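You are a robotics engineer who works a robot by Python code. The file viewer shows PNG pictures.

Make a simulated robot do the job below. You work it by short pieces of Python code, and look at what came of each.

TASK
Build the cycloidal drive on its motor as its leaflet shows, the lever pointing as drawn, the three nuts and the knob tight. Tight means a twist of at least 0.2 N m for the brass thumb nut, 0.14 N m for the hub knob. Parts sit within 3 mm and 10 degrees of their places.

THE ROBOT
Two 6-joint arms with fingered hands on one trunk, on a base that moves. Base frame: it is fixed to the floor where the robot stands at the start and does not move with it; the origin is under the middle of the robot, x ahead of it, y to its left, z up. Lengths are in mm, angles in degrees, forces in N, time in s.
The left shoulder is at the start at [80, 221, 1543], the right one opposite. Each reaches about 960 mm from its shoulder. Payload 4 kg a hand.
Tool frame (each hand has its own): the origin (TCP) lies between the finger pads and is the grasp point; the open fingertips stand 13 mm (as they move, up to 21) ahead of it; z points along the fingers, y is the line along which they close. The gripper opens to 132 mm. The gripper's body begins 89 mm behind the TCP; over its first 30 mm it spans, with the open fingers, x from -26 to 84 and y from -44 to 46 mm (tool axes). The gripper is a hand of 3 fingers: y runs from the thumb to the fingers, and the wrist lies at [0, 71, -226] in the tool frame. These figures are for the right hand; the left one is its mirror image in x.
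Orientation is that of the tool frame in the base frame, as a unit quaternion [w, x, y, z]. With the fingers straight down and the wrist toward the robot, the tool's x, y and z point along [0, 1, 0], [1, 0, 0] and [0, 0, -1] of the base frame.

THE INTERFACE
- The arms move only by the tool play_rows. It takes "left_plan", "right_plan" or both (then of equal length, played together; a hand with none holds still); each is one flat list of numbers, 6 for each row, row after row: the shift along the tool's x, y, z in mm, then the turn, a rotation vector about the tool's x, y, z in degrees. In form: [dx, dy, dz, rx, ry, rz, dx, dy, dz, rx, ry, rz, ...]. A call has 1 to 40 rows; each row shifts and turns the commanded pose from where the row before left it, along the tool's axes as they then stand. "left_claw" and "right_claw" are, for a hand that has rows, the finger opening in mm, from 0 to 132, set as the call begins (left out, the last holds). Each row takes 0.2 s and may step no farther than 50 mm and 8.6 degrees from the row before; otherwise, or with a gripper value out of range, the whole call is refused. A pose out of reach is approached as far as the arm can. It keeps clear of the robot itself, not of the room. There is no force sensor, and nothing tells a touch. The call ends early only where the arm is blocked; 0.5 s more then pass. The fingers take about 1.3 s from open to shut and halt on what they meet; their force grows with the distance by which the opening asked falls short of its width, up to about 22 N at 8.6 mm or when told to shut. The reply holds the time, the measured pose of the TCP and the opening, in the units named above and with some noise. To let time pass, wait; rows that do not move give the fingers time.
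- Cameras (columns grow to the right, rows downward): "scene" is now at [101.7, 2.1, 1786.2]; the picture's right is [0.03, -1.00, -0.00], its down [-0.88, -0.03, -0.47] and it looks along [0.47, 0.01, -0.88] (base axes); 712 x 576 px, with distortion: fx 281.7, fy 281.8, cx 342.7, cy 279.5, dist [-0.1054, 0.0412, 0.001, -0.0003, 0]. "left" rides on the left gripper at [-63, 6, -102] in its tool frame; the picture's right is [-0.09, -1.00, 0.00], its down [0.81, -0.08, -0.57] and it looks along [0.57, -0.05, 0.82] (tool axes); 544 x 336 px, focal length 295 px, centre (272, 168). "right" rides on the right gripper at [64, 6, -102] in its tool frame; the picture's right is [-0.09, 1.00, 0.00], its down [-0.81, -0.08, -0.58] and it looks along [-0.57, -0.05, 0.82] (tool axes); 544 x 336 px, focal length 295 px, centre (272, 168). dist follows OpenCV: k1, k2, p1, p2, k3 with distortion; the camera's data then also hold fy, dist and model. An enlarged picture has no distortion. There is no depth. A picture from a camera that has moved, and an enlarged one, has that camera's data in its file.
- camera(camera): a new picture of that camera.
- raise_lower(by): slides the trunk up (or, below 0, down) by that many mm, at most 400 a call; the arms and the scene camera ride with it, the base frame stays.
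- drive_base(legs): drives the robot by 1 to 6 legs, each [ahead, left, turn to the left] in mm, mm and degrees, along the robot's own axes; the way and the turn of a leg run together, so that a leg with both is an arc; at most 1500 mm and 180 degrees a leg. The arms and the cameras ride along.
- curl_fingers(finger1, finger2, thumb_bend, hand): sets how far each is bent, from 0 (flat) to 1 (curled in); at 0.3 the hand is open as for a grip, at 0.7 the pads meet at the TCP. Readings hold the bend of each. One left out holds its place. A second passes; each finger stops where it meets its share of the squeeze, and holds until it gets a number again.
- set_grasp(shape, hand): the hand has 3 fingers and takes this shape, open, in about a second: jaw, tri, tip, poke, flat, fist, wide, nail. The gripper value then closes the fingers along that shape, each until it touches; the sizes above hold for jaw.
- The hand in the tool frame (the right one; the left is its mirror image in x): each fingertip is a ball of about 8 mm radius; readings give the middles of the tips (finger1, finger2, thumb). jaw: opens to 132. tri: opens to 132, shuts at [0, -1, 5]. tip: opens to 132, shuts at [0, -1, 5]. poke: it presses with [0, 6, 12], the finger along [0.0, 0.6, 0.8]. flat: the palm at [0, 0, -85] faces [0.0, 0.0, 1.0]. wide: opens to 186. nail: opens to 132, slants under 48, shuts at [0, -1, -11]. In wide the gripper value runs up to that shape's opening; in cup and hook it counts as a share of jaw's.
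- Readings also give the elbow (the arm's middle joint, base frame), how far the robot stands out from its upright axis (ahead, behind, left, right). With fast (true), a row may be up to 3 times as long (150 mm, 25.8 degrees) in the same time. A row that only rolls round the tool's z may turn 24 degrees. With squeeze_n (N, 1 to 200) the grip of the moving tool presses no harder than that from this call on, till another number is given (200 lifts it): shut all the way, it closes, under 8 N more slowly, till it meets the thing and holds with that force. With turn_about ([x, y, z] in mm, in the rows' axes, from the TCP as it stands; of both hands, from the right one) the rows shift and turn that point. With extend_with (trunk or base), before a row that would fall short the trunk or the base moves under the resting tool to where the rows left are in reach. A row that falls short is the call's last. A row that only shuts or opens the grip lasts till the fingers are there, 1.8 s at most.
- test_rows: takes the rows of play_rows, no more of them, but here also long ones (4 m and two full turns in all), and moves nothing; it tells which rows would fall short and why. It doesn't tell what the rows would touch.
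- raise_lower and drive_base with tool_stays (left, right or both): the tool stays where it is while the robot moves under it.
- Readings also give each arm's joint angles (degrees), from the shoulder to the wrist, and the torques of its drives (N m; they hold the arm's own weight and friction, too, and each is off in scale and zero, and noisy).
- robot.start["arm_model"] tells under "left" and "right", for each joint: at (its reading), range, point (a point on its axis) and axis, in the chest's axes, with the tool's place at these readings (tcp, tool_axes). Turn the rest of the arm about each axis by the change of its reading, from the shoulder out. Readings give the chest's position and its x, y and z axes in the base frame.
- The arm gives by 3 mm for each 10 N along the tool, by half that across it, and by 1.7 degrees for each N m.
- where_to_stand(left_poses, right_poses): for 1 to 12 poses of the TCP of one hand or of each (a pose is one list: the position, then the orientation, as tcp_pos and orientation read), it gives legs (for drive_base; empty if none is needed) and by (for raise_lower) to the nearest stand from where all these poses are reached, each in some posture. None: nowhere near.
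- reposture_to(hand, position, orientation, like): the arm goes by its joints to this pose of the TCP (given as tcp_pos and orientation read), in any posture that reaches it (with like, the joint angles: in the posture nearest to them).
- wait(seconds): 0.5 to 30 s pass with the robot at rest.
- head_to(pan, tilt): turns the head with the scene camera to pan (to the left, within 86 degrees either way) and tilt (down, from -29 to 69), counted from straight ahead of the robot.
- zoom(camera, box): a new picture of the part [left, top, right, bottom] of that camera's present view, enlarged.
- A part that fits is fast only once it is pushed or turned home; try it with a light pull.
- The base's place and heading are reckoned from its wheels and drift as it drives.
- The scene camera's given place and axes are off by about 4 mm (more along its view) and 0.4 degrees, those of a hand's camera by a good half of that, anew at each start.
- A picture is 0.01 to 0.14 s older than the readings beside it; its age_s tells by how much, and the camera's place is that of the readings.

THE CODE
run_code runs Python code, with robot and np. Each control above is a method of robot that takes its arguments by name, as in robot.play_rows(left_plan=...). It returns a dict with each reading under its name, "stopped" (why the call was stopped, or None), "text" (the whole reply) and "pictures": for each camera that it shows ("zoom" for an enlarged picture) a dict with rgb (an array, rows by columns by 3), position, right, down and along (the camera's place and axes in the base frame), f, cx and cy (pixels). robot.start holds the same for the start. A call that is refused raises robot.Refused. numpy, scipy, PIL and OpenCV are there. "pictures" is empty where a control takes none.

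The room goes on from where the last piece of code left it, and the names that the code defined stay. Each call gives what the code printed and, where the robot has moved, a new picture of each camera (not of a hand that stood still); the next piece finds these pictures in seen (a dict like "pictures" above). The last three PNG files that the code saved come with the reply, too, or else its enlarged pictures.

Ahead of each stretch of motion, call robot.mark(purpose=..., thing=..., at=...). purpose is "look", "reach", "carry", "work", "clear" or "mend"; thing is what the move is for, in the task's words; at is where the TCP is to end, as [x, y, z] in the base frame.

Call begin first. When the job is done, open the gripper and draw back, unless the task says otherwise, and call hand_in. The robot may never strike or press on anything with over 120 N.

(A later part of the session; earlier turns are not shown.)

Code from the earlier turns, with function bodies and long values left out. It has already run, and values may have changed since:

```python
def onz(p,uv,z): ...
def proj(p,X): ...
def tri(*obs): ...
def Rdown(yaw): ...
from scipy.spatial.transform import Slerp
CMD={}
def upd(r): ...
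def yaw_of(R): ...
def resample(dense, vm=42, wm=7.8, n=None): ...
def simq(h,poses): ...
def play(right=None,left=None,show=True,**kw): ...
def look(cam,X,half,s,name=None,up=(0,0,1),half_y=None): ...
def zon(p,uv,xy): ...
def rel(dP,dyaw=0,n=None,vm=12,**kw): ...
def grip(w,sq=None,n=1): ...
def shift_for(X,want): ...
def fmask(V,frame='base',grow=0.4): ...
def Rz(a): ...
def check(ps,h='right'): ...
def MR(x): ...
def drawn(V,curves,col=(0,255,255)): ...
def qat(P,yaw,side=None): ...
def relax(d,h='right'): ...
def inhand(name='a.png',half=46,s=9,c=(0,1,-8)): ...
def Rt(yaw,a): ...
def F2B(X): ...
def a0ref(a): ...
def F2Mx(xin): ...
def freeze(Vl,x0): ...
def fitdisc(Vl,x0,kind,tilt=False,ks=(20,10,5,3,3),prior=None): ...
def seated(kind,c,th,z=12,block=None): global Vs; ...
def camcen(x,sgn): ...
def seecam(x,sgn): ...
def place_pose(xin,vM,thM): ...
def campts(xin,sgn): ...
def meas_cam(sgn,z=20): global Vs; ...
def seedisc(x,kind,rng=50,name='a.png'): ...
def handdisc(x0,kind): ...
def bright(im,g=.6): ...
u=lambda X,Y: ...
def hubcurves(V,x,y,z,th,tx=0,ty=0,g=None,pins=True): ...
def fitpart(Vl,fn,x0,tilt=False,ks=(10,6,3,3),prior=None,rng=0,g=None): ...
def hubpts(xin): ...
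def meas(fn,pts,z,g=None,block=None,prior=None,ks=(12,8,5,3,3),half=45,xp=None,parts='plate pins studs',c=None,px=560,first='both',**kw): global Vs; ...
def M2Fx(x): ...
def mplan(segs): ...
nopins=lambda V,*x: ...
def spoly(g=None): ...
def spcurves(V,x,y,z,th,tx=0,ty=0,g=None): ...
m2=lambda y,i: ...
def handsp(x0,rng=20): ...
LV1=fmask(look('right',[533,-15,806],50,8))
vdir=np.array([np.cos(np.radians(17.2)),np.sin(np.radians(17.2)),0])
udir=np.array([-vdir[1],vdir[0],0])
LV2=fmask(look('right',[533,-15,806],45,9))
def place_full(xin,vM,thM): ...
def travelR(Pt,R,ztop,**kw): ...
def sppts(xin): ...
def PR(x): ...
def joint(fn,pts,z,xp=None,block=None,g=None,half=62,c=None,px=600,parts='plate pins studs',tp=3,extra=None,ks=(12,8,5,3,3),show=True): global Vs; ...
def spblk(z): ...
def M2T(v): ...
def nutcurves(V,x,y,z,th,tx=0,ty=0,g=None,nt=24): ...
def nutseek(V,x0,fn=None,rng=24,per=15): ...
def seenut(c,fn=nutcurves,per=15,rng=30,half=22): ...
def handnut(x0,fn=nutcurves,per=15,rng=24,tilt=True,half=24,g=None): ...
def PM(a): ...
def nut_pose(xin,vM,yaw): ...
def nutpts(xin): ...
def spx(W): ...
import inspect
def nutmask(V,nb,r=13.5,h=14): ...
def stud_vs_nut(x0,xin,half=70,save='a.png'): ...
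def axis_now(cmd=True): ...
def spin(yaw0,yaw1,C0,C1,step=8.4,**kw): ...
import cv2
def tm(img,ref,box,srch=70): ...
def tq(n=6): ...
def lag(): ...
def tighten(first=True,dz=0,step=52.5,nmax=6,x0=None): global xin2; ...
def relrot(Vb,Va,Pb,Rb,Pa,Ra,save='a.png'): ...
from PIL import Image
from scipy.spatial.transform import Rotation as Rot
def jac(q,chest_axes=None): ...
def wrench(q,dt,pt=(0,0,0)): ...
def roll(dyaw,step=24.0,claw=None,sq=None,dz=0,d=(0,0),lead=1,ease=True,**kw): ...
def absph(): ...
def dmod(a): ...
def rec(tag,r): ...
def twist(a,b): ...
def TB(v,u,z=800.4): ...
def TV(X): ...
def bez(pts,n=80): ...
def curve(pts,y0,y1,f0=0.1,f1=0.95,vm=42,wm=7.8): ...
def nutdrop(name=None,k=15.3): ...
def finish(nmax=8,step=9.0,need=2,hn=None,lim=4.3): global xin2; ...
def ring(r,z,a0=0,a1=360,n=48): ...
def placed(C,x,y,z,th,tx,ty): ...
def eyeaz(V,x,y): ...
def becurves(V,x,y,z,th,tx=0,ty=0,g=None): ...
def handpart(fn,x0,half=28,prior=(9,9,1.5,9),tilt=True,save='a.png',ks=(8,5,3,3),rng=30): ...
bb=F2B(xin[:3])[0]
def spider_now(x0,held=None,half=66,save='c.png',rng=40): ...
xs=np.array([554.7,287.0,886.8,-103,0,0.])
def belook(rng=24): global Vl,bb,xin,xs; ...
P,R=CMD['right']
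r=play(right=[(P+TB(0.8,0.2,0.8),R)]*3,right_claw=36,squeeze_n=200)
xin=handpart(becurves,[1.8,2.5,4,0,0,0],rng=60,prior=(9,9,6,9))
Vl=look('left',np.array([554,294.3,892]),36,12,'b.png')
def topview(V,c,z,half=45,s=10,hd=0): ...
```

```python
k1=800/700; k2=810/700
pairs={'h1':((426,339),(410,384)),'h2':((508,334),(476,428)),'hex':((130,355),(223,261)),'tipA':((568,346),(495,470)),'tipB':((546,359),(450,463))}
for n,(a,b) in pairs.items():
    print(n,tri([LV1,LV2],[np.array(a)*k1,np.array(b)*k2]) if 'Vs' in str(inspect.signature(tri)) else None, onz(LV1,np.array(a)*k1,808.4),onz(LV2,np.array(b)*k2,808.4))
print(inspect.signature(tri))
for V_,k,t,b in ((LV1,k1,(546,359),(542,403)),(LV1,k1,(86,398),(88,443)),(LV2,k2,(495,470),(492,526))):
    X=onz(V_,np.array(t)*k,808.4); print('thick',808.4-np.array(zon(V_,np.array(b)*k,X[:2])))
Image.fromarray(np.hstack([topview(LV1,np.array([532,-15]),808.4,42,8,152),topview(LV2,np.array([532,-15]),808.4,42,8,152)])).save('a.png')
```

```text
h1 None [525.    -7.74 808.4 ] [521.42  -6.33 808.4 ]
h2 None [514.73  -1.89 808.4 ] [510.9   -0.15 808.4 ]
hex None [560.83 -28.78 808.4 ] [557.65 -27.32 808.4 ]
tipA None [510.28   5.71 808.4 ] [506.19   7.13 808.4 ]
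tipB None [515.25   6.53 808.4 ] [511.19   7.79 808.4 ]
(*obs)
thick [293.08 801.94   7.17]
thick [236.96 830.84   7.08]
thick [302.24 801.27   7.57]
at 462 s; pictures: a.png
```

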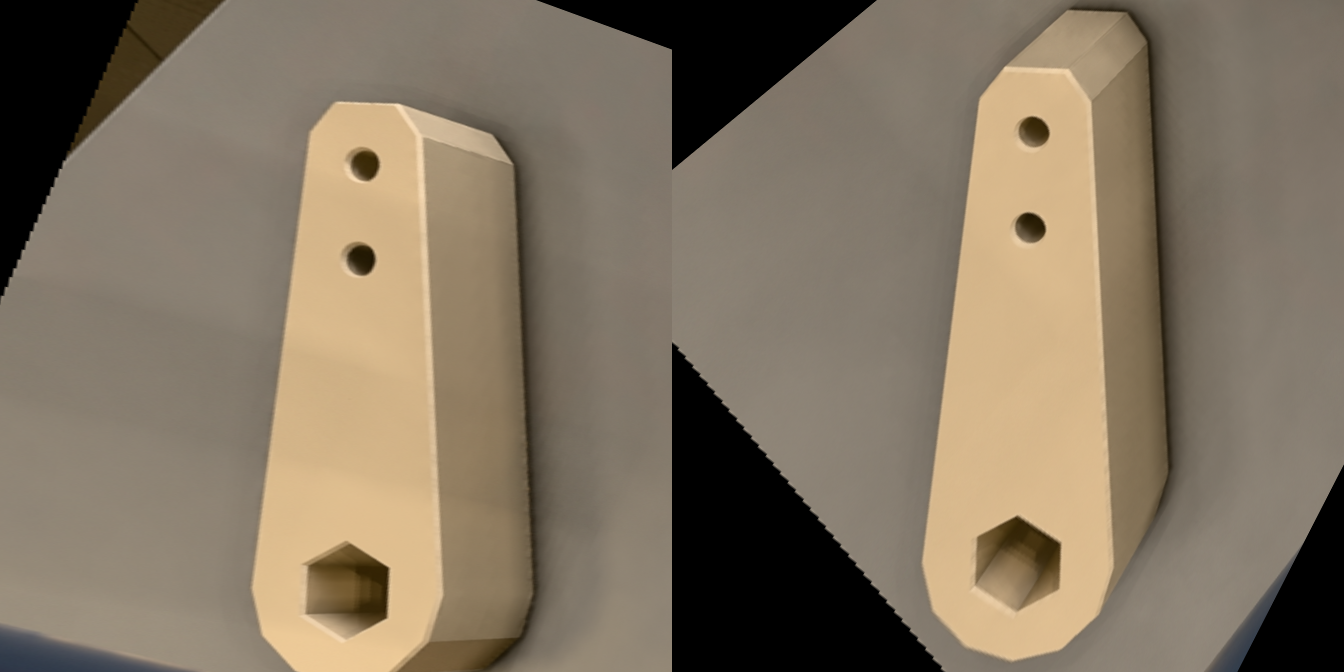

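```python
LPOLY=np.array([(12*np.cos(np.radians(a)),12*np.sin(np.radians(a))) for a in range(90,271,30)]+[(58,-7),(62,-4),(62,4),(58,7)])
LHEX=np.array([(6.3*np.cos(np.radians(a)),6.3*np.sin(np.radians(a))) for a in range(0,360,60)])
LT_=7.8
def lvcurves(V,x,y,z,th,tx=0,ty=0,g=None):
    e=np.array(V.get('eye',V['position']),float)-[x,y,z]; e=Rz(-th)@e
    C=[]; n=len(LPOLY)
    for i in range(n):
        a,b=LPOLY[i],LPOLY[(i+1)%n]; L=np.linalg.norm(b-a); t=(b-a)/L; nr=np.array([t[1],-t[0]])
        s=np.linspace(0.8,L-0.8,max(4,int(L/1.5))); p=a+s[:,None]*t
        facing=np.dot(e[:2]-(a+b)/2,nr)/e[2]
        C.append(np.c_[p-(0.15*nr if facing>0 else 0),np.full(len(p),-0.15 if facing>0 else -0.3)])
        if facing>0.2: C.append(np.c_[p,np.full(len(p),-LT_+0.3)])
    for i in range(6):
        a,b=LHEX[i],LHEX[(i+1)%6]; p=a+np.linspace(0.15,0.85,5)[:,None]*(b-a); C.append(np.c_[p*0.985,np.full(5,-0.15)])
    for xh in (42,54): C.append(ring(2.1,-0.15,n=14)+[xh,0,0])
    return placed(C,x,y,z,th,tx,ty)
for V_,x0 in ((LV1,(560.8,-28.8,808.4,149.7)),(LV2,(557.6,-27.3,808.4,149.8))):
    o=fitpart([V_],lvcurves,np.array(x0),ks=(8,5,3,3),prior=(9,9,1,9)); print(o[0],o[1])
drawn(V_,lvcurves(V_,*o[0])).save('a.png')
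LX=np.array([559.2,-27.5,808.4,149.8]); G_=LX[:2]+23*np.array([np.cos(np.radians(149.8)),np.sin(np.radians(149.8))])
print(G_,qat(np.r_[G_,799],-120),qat(np.r_[G_,830],-120),qat(np.r_[G_,799],60))
print(qat(np.r_[TV(np.array([555,289,0]))[0]-23,0,0][0:1][0]*np.r_[vdir[:2],0]+TV(np.array([555,289,0]))[1]*np.r_[udir[:2],0]+[0,0,892],-73))
print(Rt(0,3)@np.array([0,-20,-11]),Rt(0,3)@np.array([0,20,-11]))
```

```text
[560.69 -29.39 808.15 149.64] (0.81, 164, 200)
[557.43 -26.71 808.93 149.78] (0.75, 201, 222)
[539.32 -15.93] (-140, array([  9., -16.,  79.,  45., -45., 101.]), np.float64(0.0)) (-140, array([  9., -18.,  87.,  42., -49., 106.]), np.float64(0.0)) (40, array([-11.,   0.,  63., -20., -99., -29.]), np.float64(0.0))
(-130, array([-33.,   9.,  70.,  38., -61., 110.]), np.float64(0.0))
[-20.55   0.     9.94] [19.4   0.   12.03]
at 462 s; pictures: a.png
```

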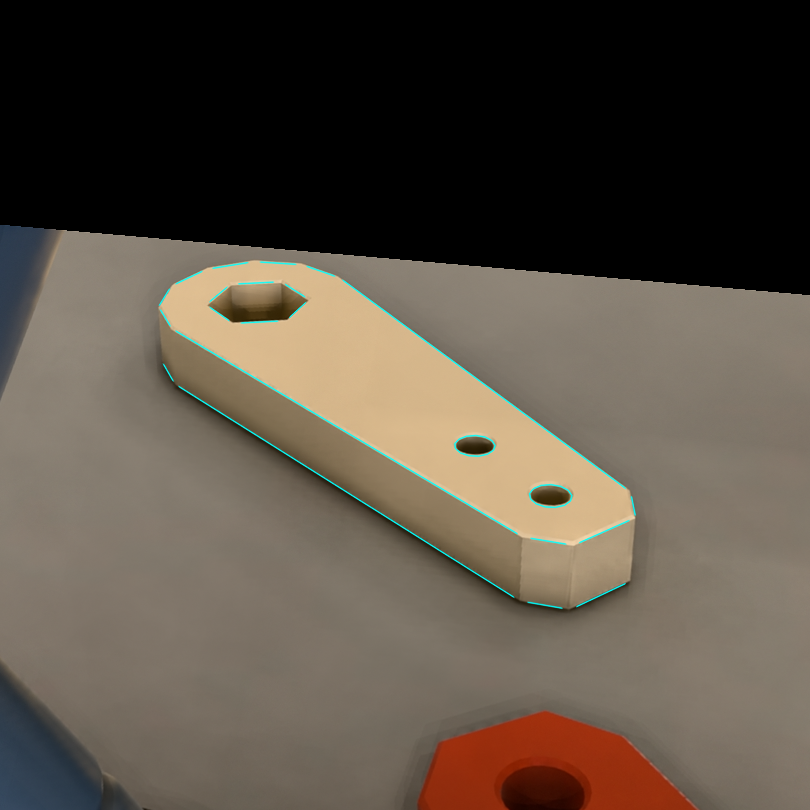

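```python
robot.mark(purpose='reach',thing='lever',at=[540,-16,799])
P,R=CMD['right']; yaw=149.8+90-360
Pn=np.r_[G_+[2.5,1.5],826]
B=bez([P,P+[0,0,75],P+TB(-20,-40,65),np.r_[Pn[:2]+[5,90],930],Pn+[0,0,60],Pn],120)
s=np.r_[0,np.cumsum(np.linalg.norm(np.diff(B,axis=0),axis=1))]; s/=s[-1]; g=np.clip((s-0.12)/0.8,0,1); y0=yaw_of(R)
ps=resample([(p,Rt(y0+(yaw-y0)*k,1.5*k)) for p,k in zip(B,g)],vm=42)
ok=check(ps); print(len(ps),ok); print(np.array([np.r_[p[0],yaw_of(p[1])] for p in ps]).round(0))
if ok:
    r=play(right=ps,right_claw=32); print(r['right_fingertips'])
    V=look('right',np.r_[G_,806],48,9); fmask(V)
    o=fitpart([V],lvcurves,LX,ks=(10,6,3,3),prior=(9,9,1,9),rng=50); print(o[0],o[1]); LX=o[0]
    drawn(V,lvcurves(V,*LX)).save('a.png')
```

```text
12 True
[[ 557.  291.  898. -103.]
 [ 556.  285.  922. -103.]
 [ 554.  253.  941. -104.]
 [ 552.  213.  942. -107.]
 [ 550.  174.  936. -109.]
 [ 548.  135.  928. -111.]
 [ 546.   96.  916. -113.]
 [ 545.   59.  902. -116.]
 [ 544.   24.  883. -118.]
 [ 542.   -5.  856. -120.]
 [ 542.  -14.  834. -120.]
 [ 542.  -14.  826. -120.]]
right t 464.7 pos [540.8 -14.8 826. ] err [-1.02 -0.37  0.  ] rot err [0.09 0.05 0.18] yaw -120.0 w 32.1
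[[11.7, 23.8, -11.5], [-11.9, 23.2, -11.3], [-0.2, -25.3, -11.9]]
[558.24 -32.54 808.22 150.02] (0.27, 159, 179)
at 465 s; pictures: scene, right, a.png
```

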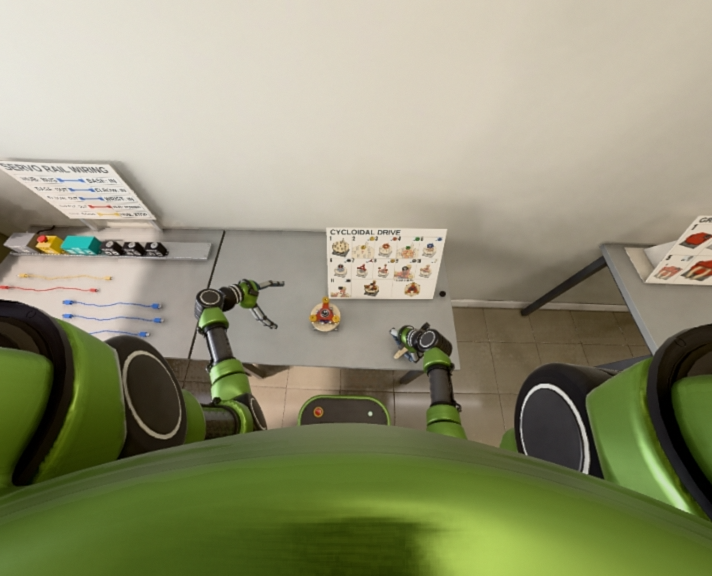

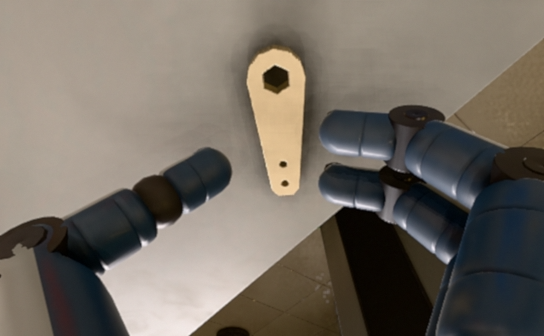

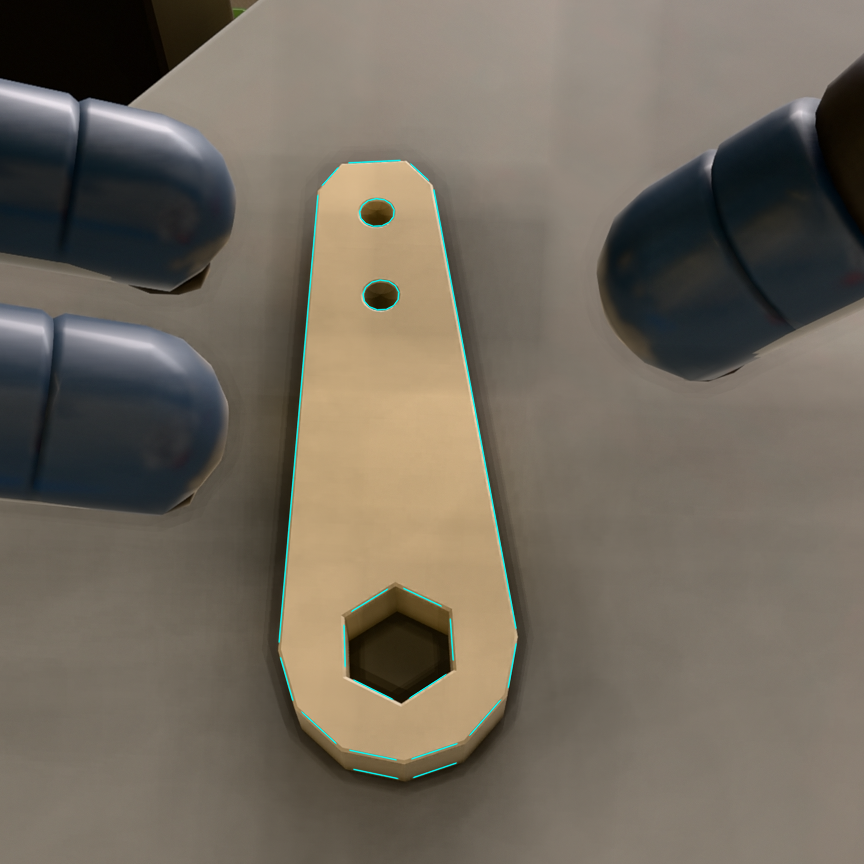

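```python
Gp=LX[:3]+23*np.array([np.cos(np.radians(LX[3])),np.sin(np.radians(LX[3])),0])
dP=shift_for(Gp,np.array([1.6,1.2,-11.0])); print(dP)
P,R=CMD['right']
r=play(right=[(P+dP*np.array([1,1,f]),R) for f in (0.35,0.7,0.9,1)]); print(r['right_fingertips'],r['right_joint torques'])
def handlever(x0,save='a.png',rng=30,prior=(9,9,1.5,9)):
    V=inhand(None,half=46,s=9,c=(x0[1]-24,x0[0],-x0[2]+3))
    o=fitpart([V],lvcurves,np.array(x0,float)[:4],ks=(8,5,3,3),prior=prior,rng=rng)
    o=fitpart([V],lvcurves,np.r_[o[0],x0[4:6]],tilt=True,ks=(6,4,3,3),prior=tuple(prior)+(4,4))
    print('in hand',o[0],o[1]); drawn(V,lvcurves(V,*o[0])).resize((700,700)).save(save); return o[0]
xin=handlever(np.array([1.2,24.6,10.4,-90,0,0]))
Vl=look('left',np.r_[Gp[:2]+[0,6],812],45,9,'b.png')
```

```text
[ -2.33  -2.74 -28.18]
right t 465.8 pos [538.7 -19.5 798.6] err [-0.79 -2.33  0.78] rot err [-0.05 -0.03  0.29] yaw -119.9 w 32.6
[[11.7, 23.8, -11.5], [-11.9, 23.2, -11.3], [-0.2, -25.3, -11.9]] [-0.01, 2.18, 0.26, 4.91, 0.17, 0.23, -0.18]
in hand [  0.09  23.32   9.38 -89.96  -0.27  -0.15] (0.27, 172, 183)
at 466 s; pictures: scene, right, a.png, b.png
```

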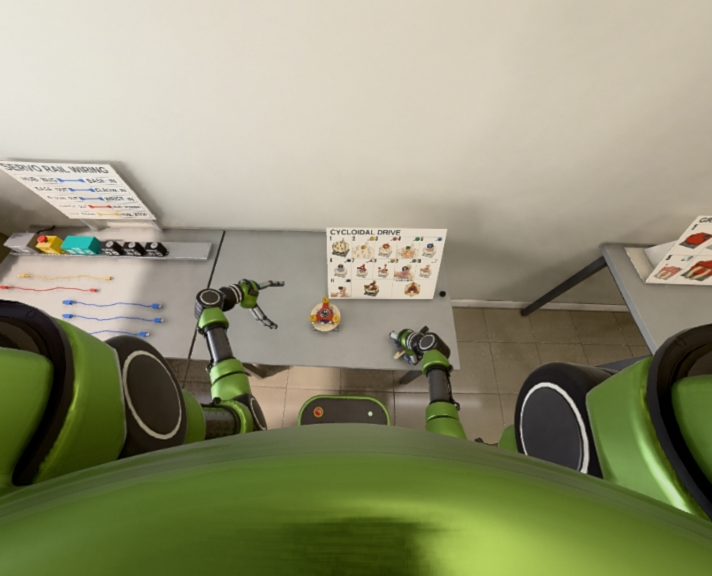

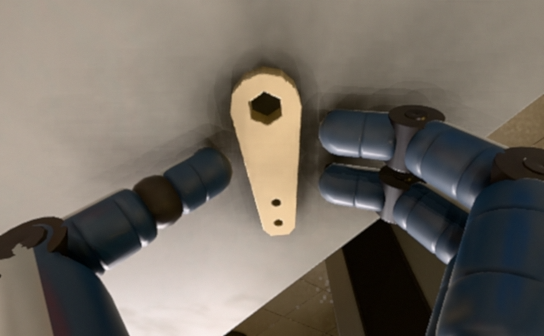

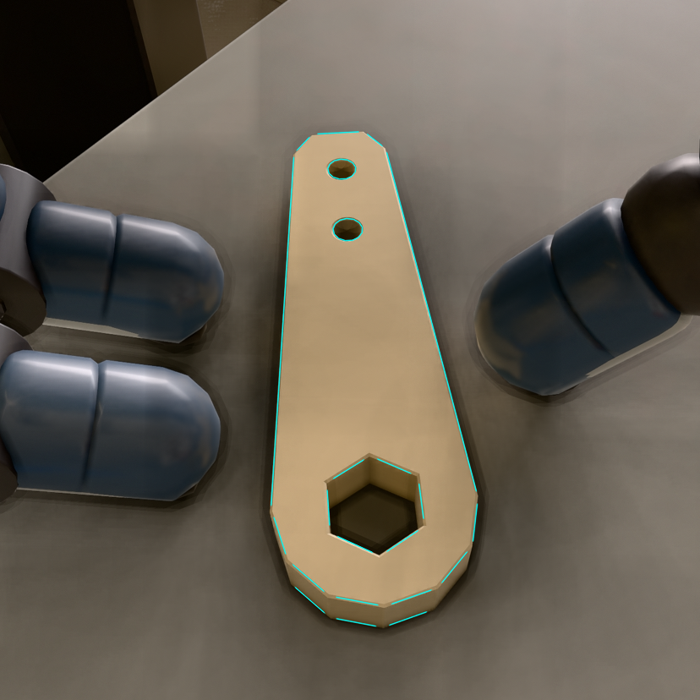

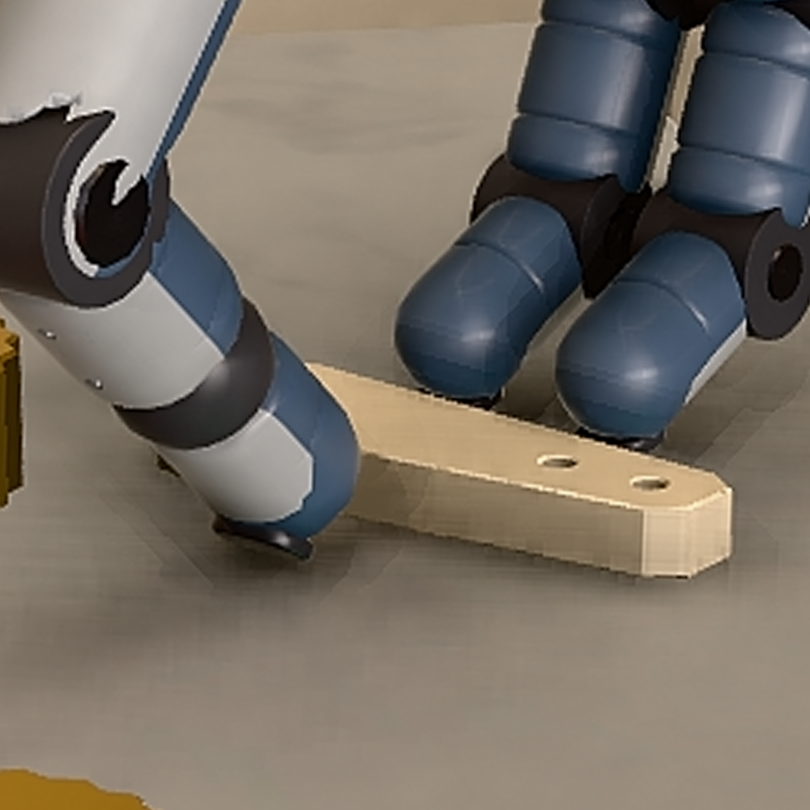

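```python
r=rel([0,0,-1.7],n=1); print(r['right_fingertips'],r['right_joint torques'])
xin=handlever(xin+[0,0,1.2,0,0,0],save='c.png')
r=grip(0,5); robot.wait(seconds=0.5)
xin=handlever(xin,save='c.png')
P,R=CMD['right']
robot.mark(purpose='carry',thing='lever',at=[533,282,892])
r=play(right=[(P+[0,0,3],R),(P+[0,0,10],R)]); print(r['right_fingertips'])
xin=handlever(xin,prior=(9,9,5,9))
Vl=look('left',np.r_[Gp[:2]+[0,6],812],45,9,'b.png')
```

```text
right t 466.3 pos [539.7 -17.8 798.2] err [ 0.21 -0.63  2.08] rot err [ 0.22 -0.34  0.18] yaw -120.0 w 31.8
[[11.7, 23.8, -11.5], [-11.9, 23.2, -11.3], [0.8, -23.9, -13.2]] [-0.85, 0.98, 0.36, 2.98, -0.3, 0.14, -0.23]
in hand [  0.99  23.38   9.86 -89.95  -0.35  -0.  ] (0.31, 167, 183)
right t 467.5 pos [539.6 -18.9 797.3] err [ 0.11 -1.73  1.18] rot err [ 0.28 -0.12  0.18] yaw -120.0 w 18.2
[[12.8, 16.7, -11.3], [-11.8, 14.5, -11.7], [-0.4, -17.3, -12.5]] [0.71, 0.71, 0.49]
in hand [  0.3   23.08  10.6  -88.52  -0.46   0.49] (0.49, 130, 151)
right t 468.9 pos [538.3 -18.5 805.4] err [-1.19 -1.33 -0.72] rot err [ 0.06 -0.06  0.18] yaw -120.0 w 18.1
[[12.8, 16.7, -11.3], [-11.8, 14.5, -11.7], [-0.4, -17.3, -12.5]]
in hand [  0.16  23.16   9.85 -88.24  -1.2   -1.41] (0.5, 136, 153)
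at 469 s; pictures: scene, right, c.png, a.png, b.png
```

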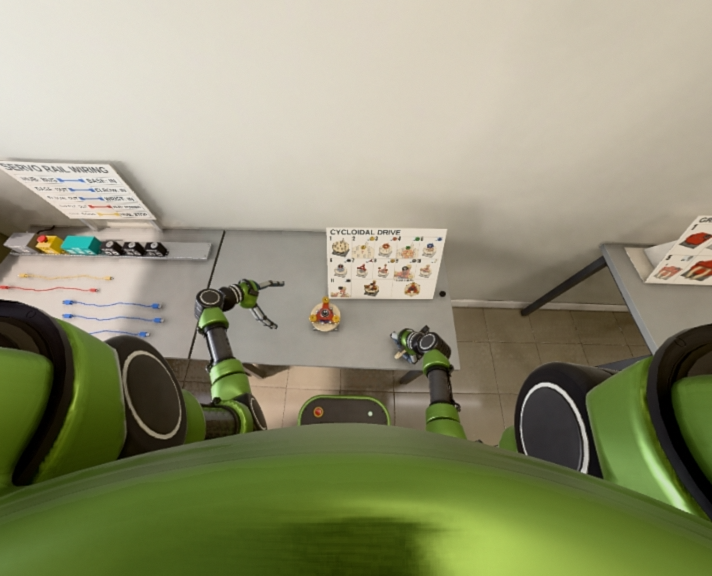

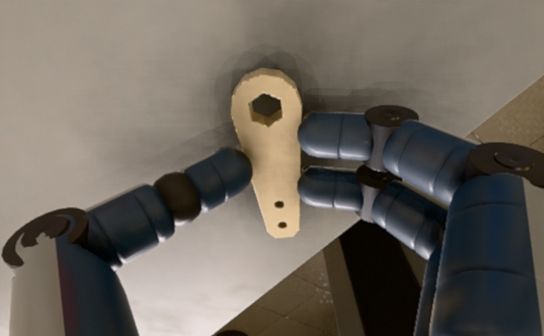

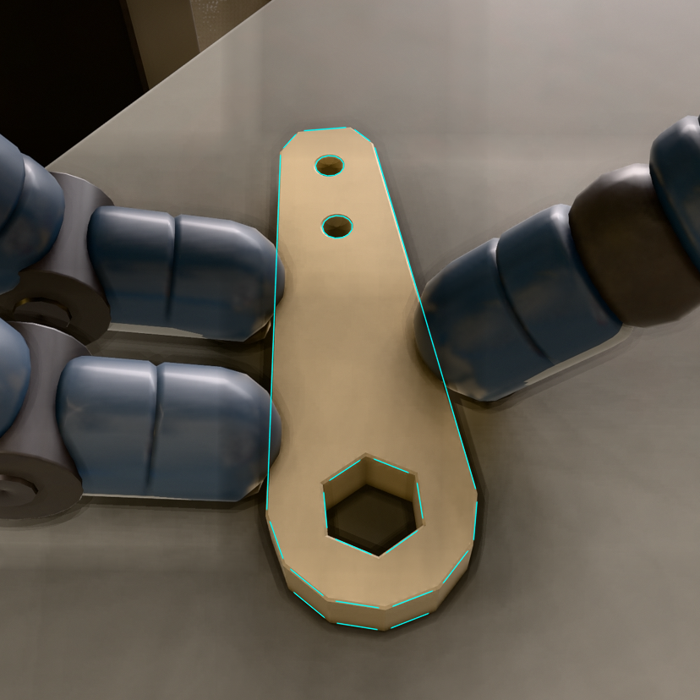

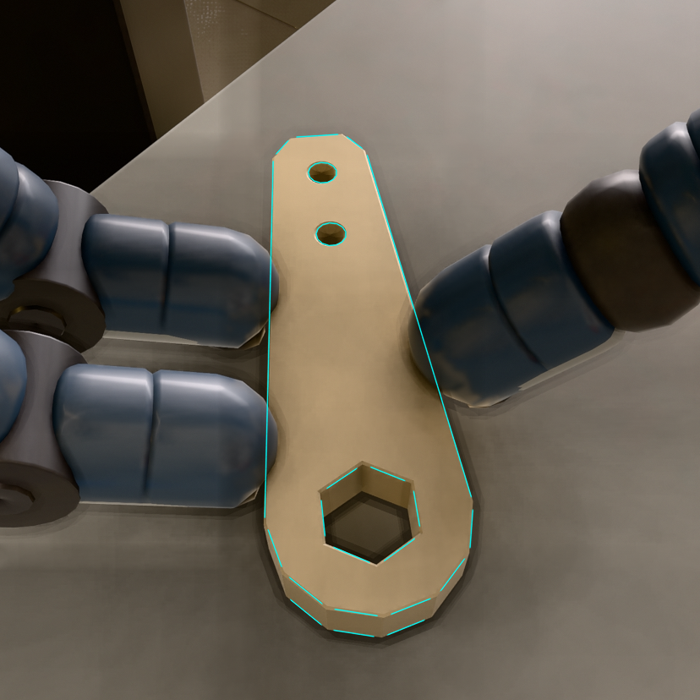

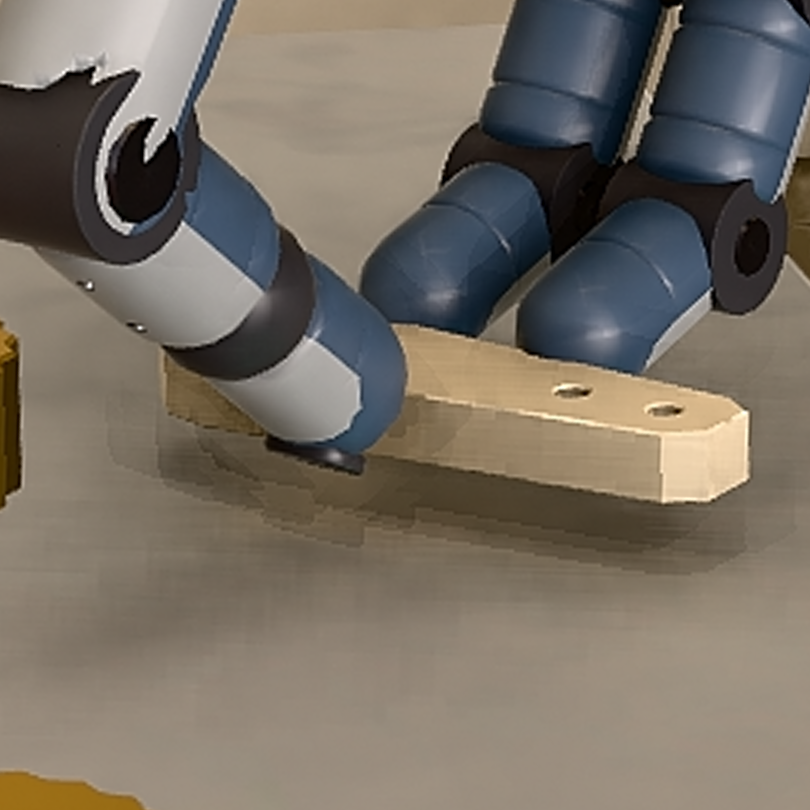

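```python
r=robot.wait(seconds=1.0); upd(r); print(r['right_fingertips'],r['right_width'])
xin_b=xin.copy(); xin=handlever(xin,prior=(9,9,5,9)); print(xin-xin_b)
VH=look('left',np.array([554,294.3,895]),26,18,'b.png')
```

```text
[[12.8, 16.7, -11.3], [-11.8, 14.5, -11.7], [-0.4, -17.3, -12.5]] 18.1
in hand [  0.12  23.13   9.81 -88.21  -1.17  -1.82] (0.49, 129, 152)
[-0.04 -0.02 -0.04  0.03  0.03 -0.4 ]
at 470 s; pictures: scene, a.png, b.png
```

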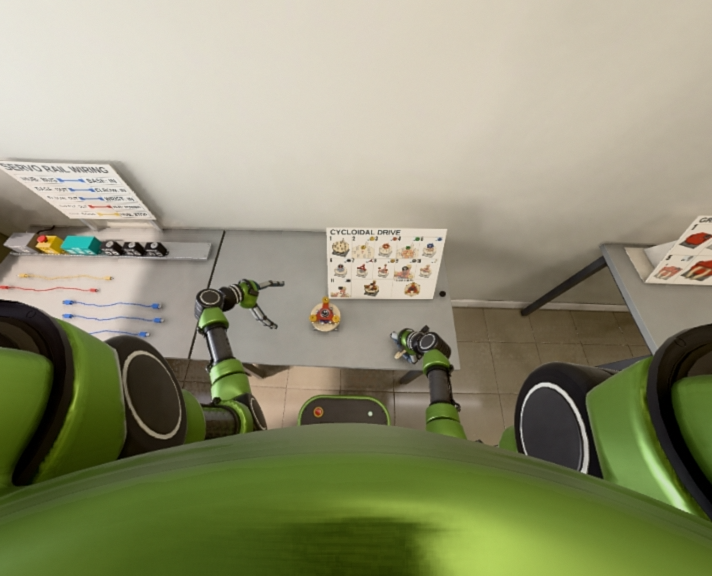

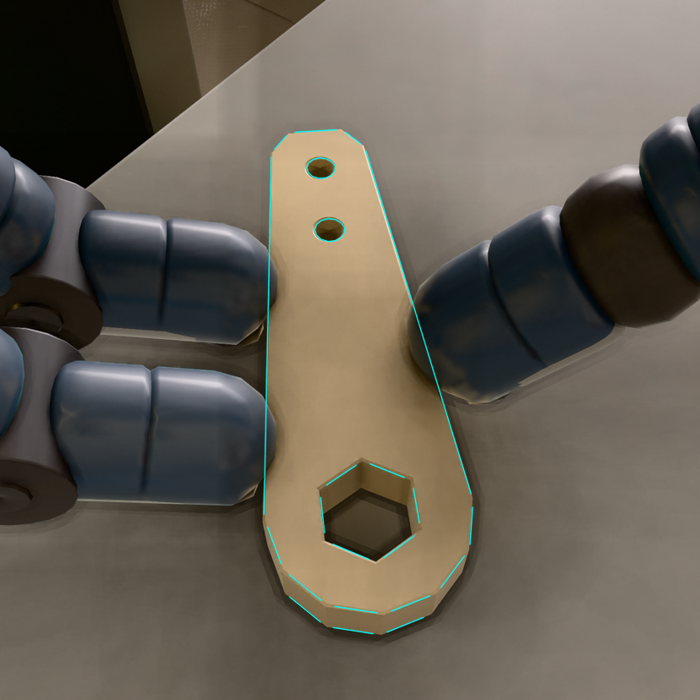

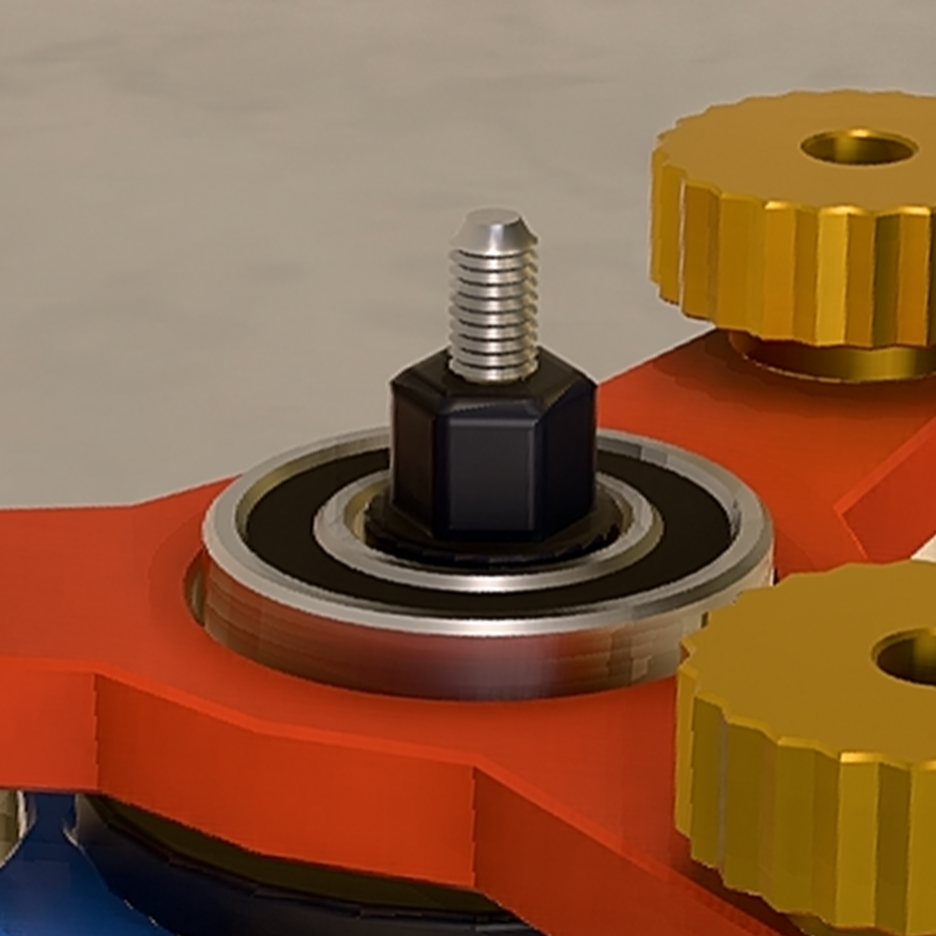

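```python
P,R=CMD['right']; y0=yaw_of(R); yaw=-76.5
al=np.array([xin[1]-1.6,xin[0]-1.5,0]); Pn=np.array([557.9,290.8,913.5])-Rdown(yaw)@al; print(Pn)
B=bez([P,P+[0,0,70],P+[0,40,130],np.r_[Pn[:2]+[2,-110],945],Pn+[0,-4,26],Pn],120)
s=np.r_[0,np.cumsum(np.linalg.norm(np.diff(B,axis=0),axis=1))]; s/=s[-1]; g=np.clip((s-0.05)/0.85,0,1)
ps=resample([(p,Rt(y0+(yaw-y0)*k,1.5*(1-k))) for p,k in zip(B,g)],vm=34)
ok=check(ps); print(len(ps),ok); print(np.array([np.r_[p[0],yaw_of(p[1])] for p in ps]).round(0))
def lvlook(zc=903,rng=24):
    global xin,xs,Vl,hb
    xin=handlever(xin,prior=(9,9,5,9),rng=20)
    pts=placed([np.c_[LPOLY*1.03,np.full(len(LPOLY),z)] for z in (0.3,-8.2)],*xin); held=F2B(np.vstack(pts))
    hb=F2B(xin[:3])[0]; tip=F2B(placed([np.array([[50.,0,0]])],*xin)[0])[0]
    xs,V=spider_now(np.array([554.7,287.0,886.8,-103,0,0.]),held,rng=rng)
    print('hex hole rel spider (v,u,z of bottom)',TV(hb-xs[:3])-[0,0,7.8],'heading M',np.degrees(np.arctan2(*(tip-hb)[[1,0]]))%360-(xs[3]+30))
    Vl=look('left',np.array([548,292.4,zc]),36,12,'b.png')
if ok:
    r=play(right=ps); lvlook(rng=36)
```

```text
[537.28 284.43 913.5 ]
14 True
[[ 539.  -17.  813. -120.]
 [ 539.  -15.  832. -119.]
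 [ 539.   -3.  861. -115.]
 [ 539.   18.  885. -110.]
 [ 539.   45.  903. -106.]
 [ 539.   74.  915. -101.]
 [ 539.  105.  924.  -97.]
 [ 539.  137.  930.  -93.]
 [ 539.  169.  933.  -88.]
 [ 538.  201.  934.  -84.]
 [ 538.  233.  933.  -79.]
 [ 538.  264.  927.  -76.]
 [ 537.  281.  919.  -76.]
 [ 537.  284.  914.  -76.]]
right t 473.2 pos [532.7 282.7 912.4] err [-4.58 -1.73 -1.1 ] rot err [-0.35  0.07  0.05] yaw -76.4 w 1.9
in hand [  0.71  25.02  11.61 -87.81  -0.63  -4.43] (0.63, 30, 130)
spider [ 557.19  287.19  887.75 -102.98] (0.27, 98, 116)
hex hole rel spider (v,u,z of bottom) [ 1.31  0.2  28.72] heading M 268.58851998135253
at 473 s; pictures: scene, right, a.png, c.png, b.png
```

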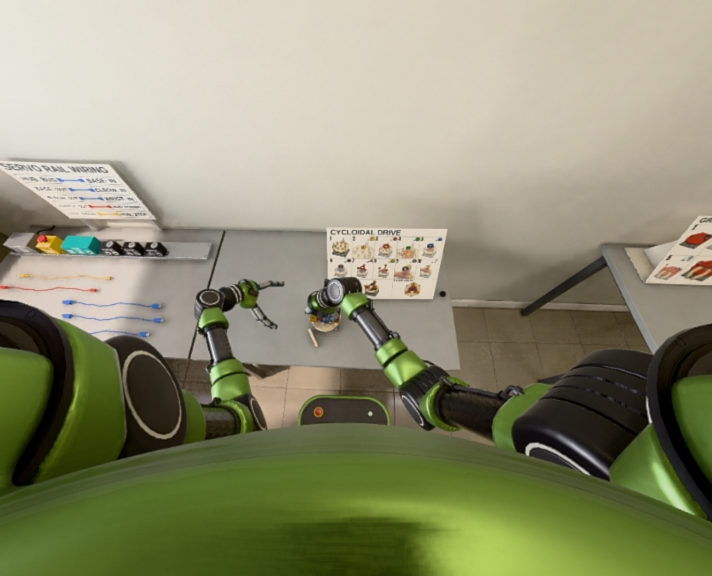

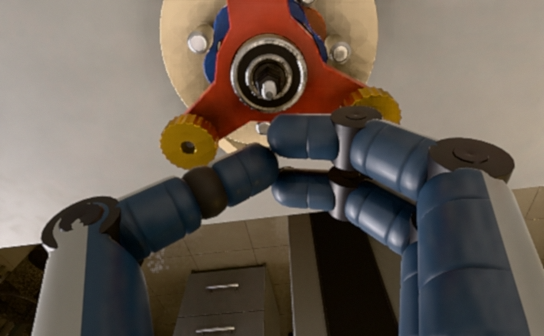

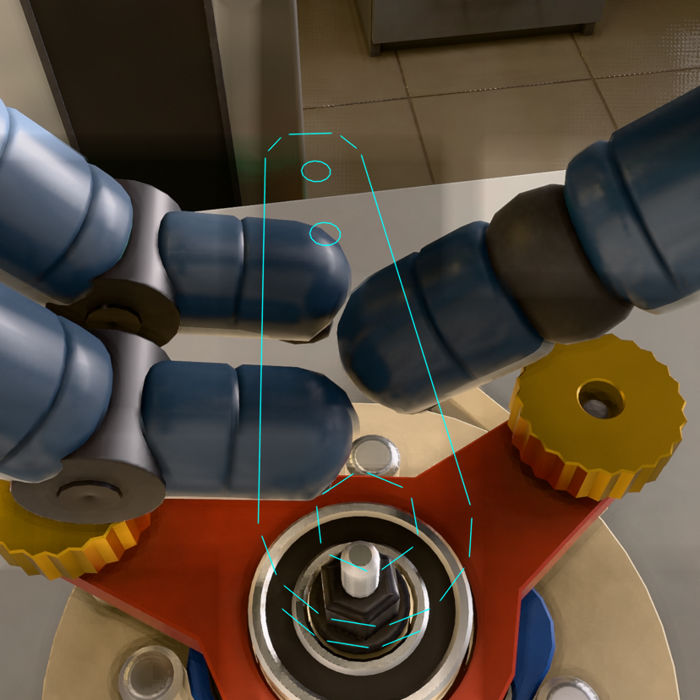

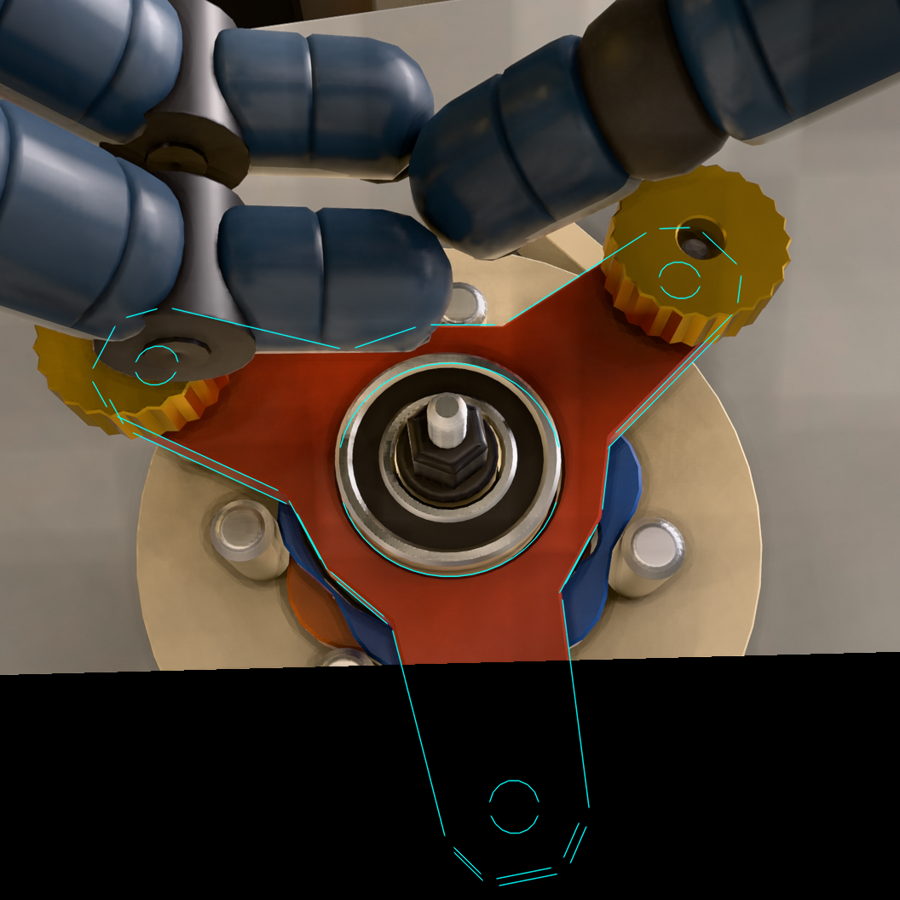

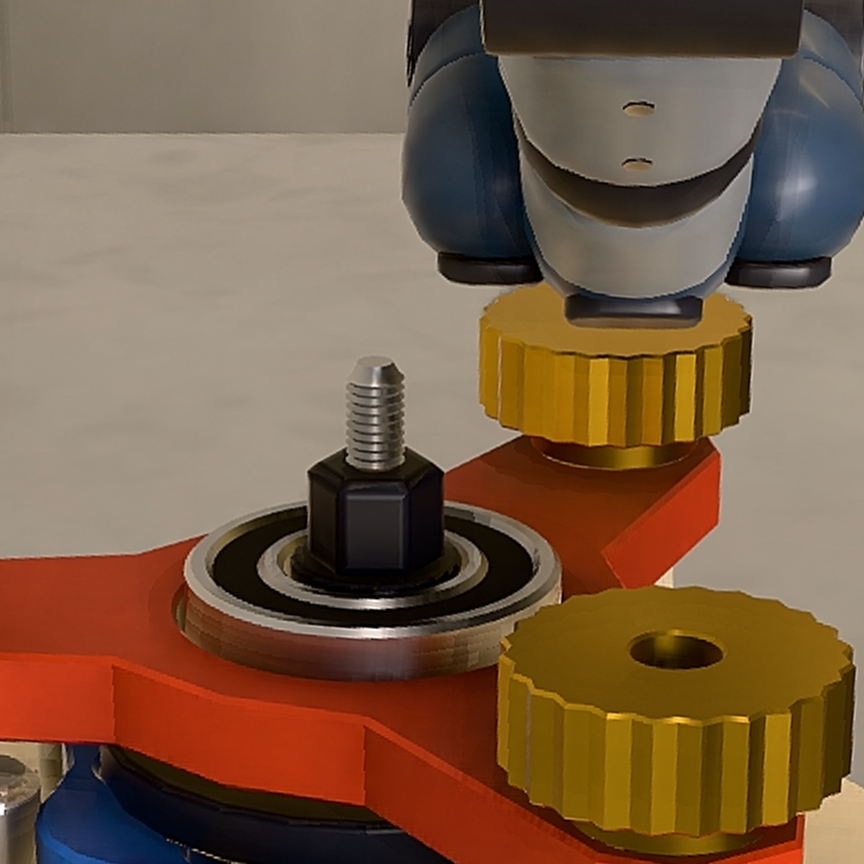

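```python
sc=robot.camera(camera='scene')['pictures']['scene']
X=np.ravel(onz(sc,(313,338),805)); print(X,TV(X))
S=look('scene',X,62,7,'a.png')
Vl=look('left',X+[0,4,0],62,8,'b.png')
```

```text
[479.17 308.07 805.  ] [548.84 152.59 805.  ]
at 473 s; pictures: a.png, b.png
```

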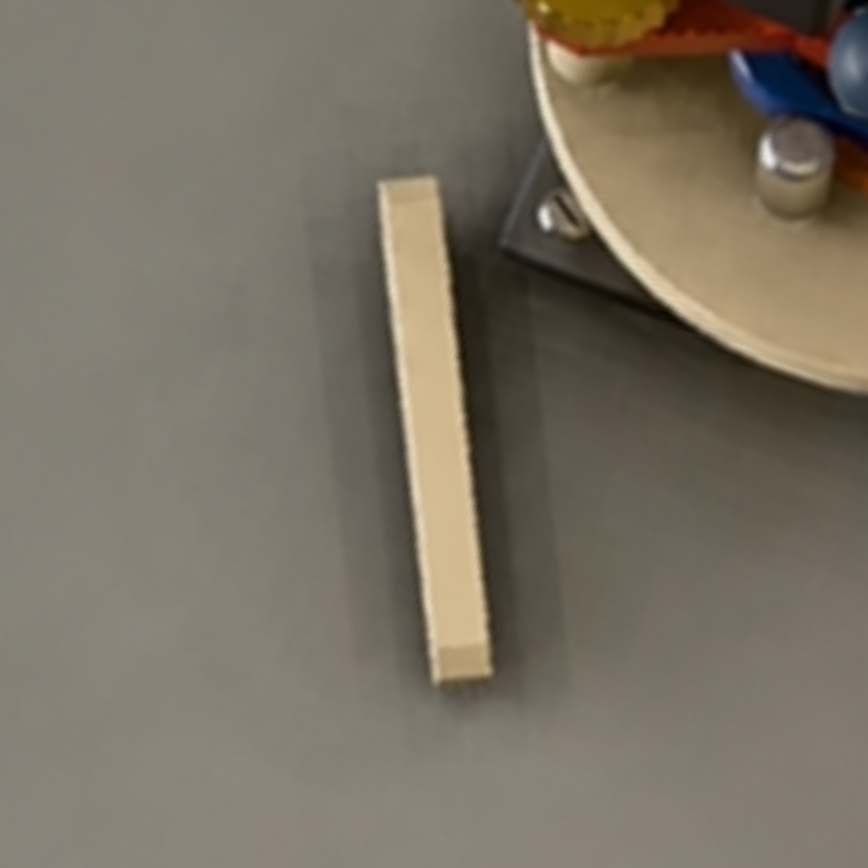

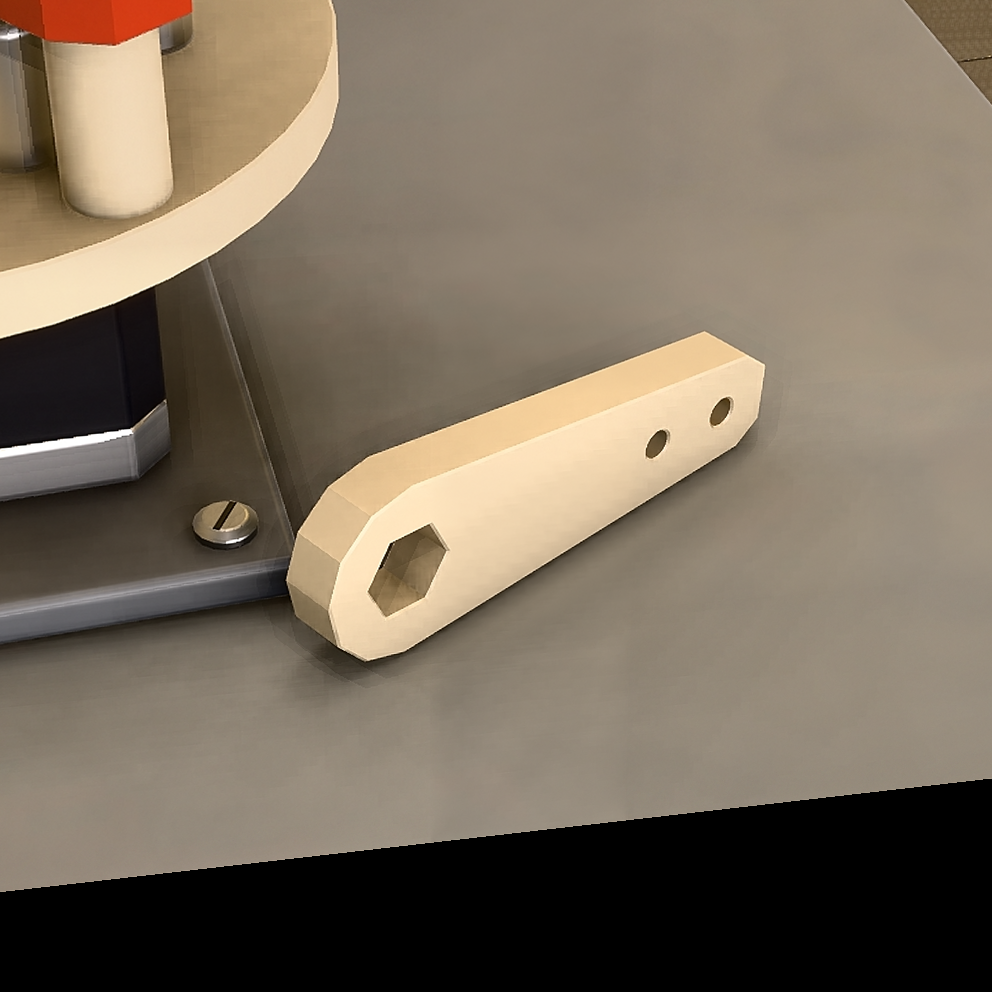

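```python
def lv3(x,y,z,hd,roll=90,pitch=4.93):
    # lever standing on edge: origin = hex centre of the face seen from the left camera
    return Rz(hd)@Rot.from_euler('y',pitch,degrees=True).as_matrix()@Rot.from_euler('x',roll,degrees=True).as_matrix()
pts2=np.array([(409,569),(657,444),(721,410),(411,485),(748,352),(371,660)],float)
pts3=np.array([(0,0,0),(42,0,0),(54,0,0),(0,-12,0),(58,-7,0),(-6,10.39,0)],float)
from scipy.optimize import least_squares
for roll in (90,-90):
  for sg in (1,-1):
    def f(p):
        M=lv3(*p,roll=roll); return (proj(Vl,(pts3*[1,sg,1])@M.T+p[:3])-pts2).ravel()
    o=least_squares(f,[500,340,813,-130],loss='soft_l1'); print(roll,sg,o.x,np.round(o.fun,0))
V=look('left',np.array([554,294.3,885]),70,8)
os_=fitpart([V],spcurves,np.array([554.1,294.3,888.4,-103.1]),ks=(20,12,8,5,3,3),prior=(9,9,9,9)); print('spider, left frame',os_[0],os_[1])
print(MR)
Image.fromarray(V['rgb']).resize((560,560)).save('a.png')
```

```text
90 1 [ 488.39  335.08  812.36 -134.49] [   0.   -0.    1.   -1.    0.    0.   -6.  164.  -12.   92.    2. -145.]
90 -1 [ 488.36  335.58  812.68 -134.28] [ 0.  0.  0. -2. -0. -0.  3. -0. -0.  1. -4. -0.]
-90 1 [ 488.36  335.58  812.68 -134.28] [ 0.  0.  0. -2. -0. -0.  3. -0. -0.  1. -4. -0.]
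-90 -1 [ 488.39  335.08  812.36 -134.49] [   0.   -0.    1.   -1.    0.    0.   -6.  164.  -12.   92.    2. -145.]
spider, left frame [ 553.08  295.92  888.62 -102.68] (0.79, 135, 272)
<function MR at 0x7fc8b16ed580>
at 473 s; pictures: a.png
```

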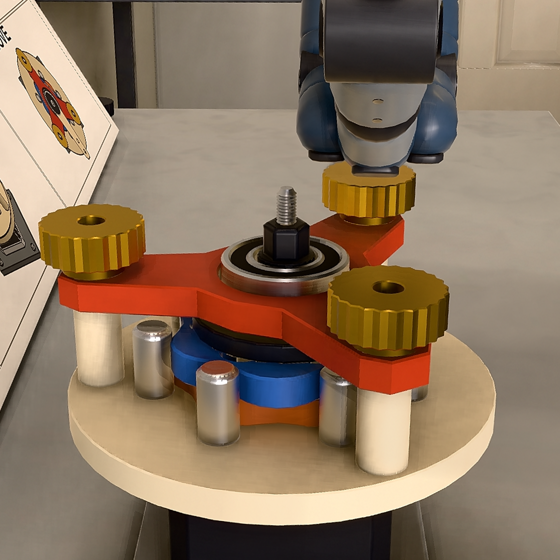

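```python
LVS=np.array([488.36,335.58,812.68,-134.28])
Vz=look('left',LVS[:3]+[-14,-14,0],42,12,'a.png',half_y=28)
Ld=np.array([np.cos(np.radians(LVS[3])),np.sin(np.radians(LVS[3])),0]); Nd=np.array([Ld[1],-Ld[0],0]); print(Ld,Nd)
L2C=np.array([557.9,290.8,0])-np.array([553.6,295.0,0])   # left-camera frame -> command frame
th=15.
Rp=Rdown(135.7)@Rot.from_euler('y',-th,degrees=True).as_matrix(); print('pick axes',Rp.T)
Tb=LVS[:3]+L2C+47.5*Ld-3.9*Nd; Tb[2]=800+12.9
Pp=Tb-Rp@np.array([0,0,4.5]); print(Pp)
b=th-4.93; hd=195.3
xw=np.array([np.cos(np.radians(hd)),np.sin(np.radians(hd)),0]); Rq=np.c_[xw,[0,0,1],np.cross(xw,[0,0,1])]@Rot.from_euler('y',-b,degrees=True).as_matrix(); print('place axes',Rq.T)
Pq=np.array([557.9,290.8,857.3+38.1])+47.5*xw+np.cross(xw,[0,0,1])*-4.9-Rq@np.array([0,0,4.5]); print(Pq)
def slerp(Ra,Rb,f): return Slerp([0,1],Rot.from_matrix([Ra,Rb]))(f).as_matrix()
P,R=CMD['right']
path=[(P+(Pp+[0,0,130]-P)*f,Rdown(-76.5+(135.7+76.5)*f)) for f in np.linspace(0,1,30)]
path=relax(path)+[(Pp+[0,0,130*(1-f)],slerp(Rdown(135.7),Rp,f)) for f in np.linspace(0,1,8)]
path2=[(Pp+[0,0,130*f],Rp) for f in np.linspace(0,1,8)]+[(Pp+[0,0,130]+(Pq+[0,0,30]-Pp-[0,0,130])*f,slerp(Rp,Rq,f)) for f in np.linspace(0,1,20)]+[(Pq+[0,0,30*(1-f)],Rq) for f in np.linspace(0,1,4)]
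o=simq('right',path+path2); print(np.round(o[[0,10,20,29,37,45,50,55,60,65,69]],0))
```

```text
[-0.7  -0.72  0.  ] [-0.72  0.7   0.  ]
pick axes [[-0.67 -0.69 -0.26]
 [-0.72  0.7   0.  ]
 [ 0.18  0.19 -0.97]]
[461.48 293.82 817.25]
place axes [[-1.   -0.09  0.  ]
 [ 0.    0.    1.  ]
 [-0.09  1.    0.  ]]
[513.79 269.06 895.4 ]
tilt up to 9.1
[[ -33.    8.   75.   36.  -62.  115.    0.]
 [ -36.   20.   60.   33. -103.   57.    0.]
 [ -47.   17.   68.   -4. -115.   -6.    6.]
 [ -57.   15.   71.  -36. -105.  -65.    0.]
 [ -61.   16.   44.  -41.  -78.  -37.    0.]
 [ -61.    7.   81.  -41.  -99.  -54.    0.]
 [ -51.   -1.   90.  -26.  -87.  -53.    0.]
 [ -37.   -7.   91.   -5.  -69.  -58.    0.]
 [ -24.   -8.   82.   25.  -54.  -75.    0.]
 [ -15.   -2.   60.   62.  -51. -102.    0.]
 [ -15.    2.   48.   68.  -48. -111.    0.]]
at 473 s; pictures: a.png
```

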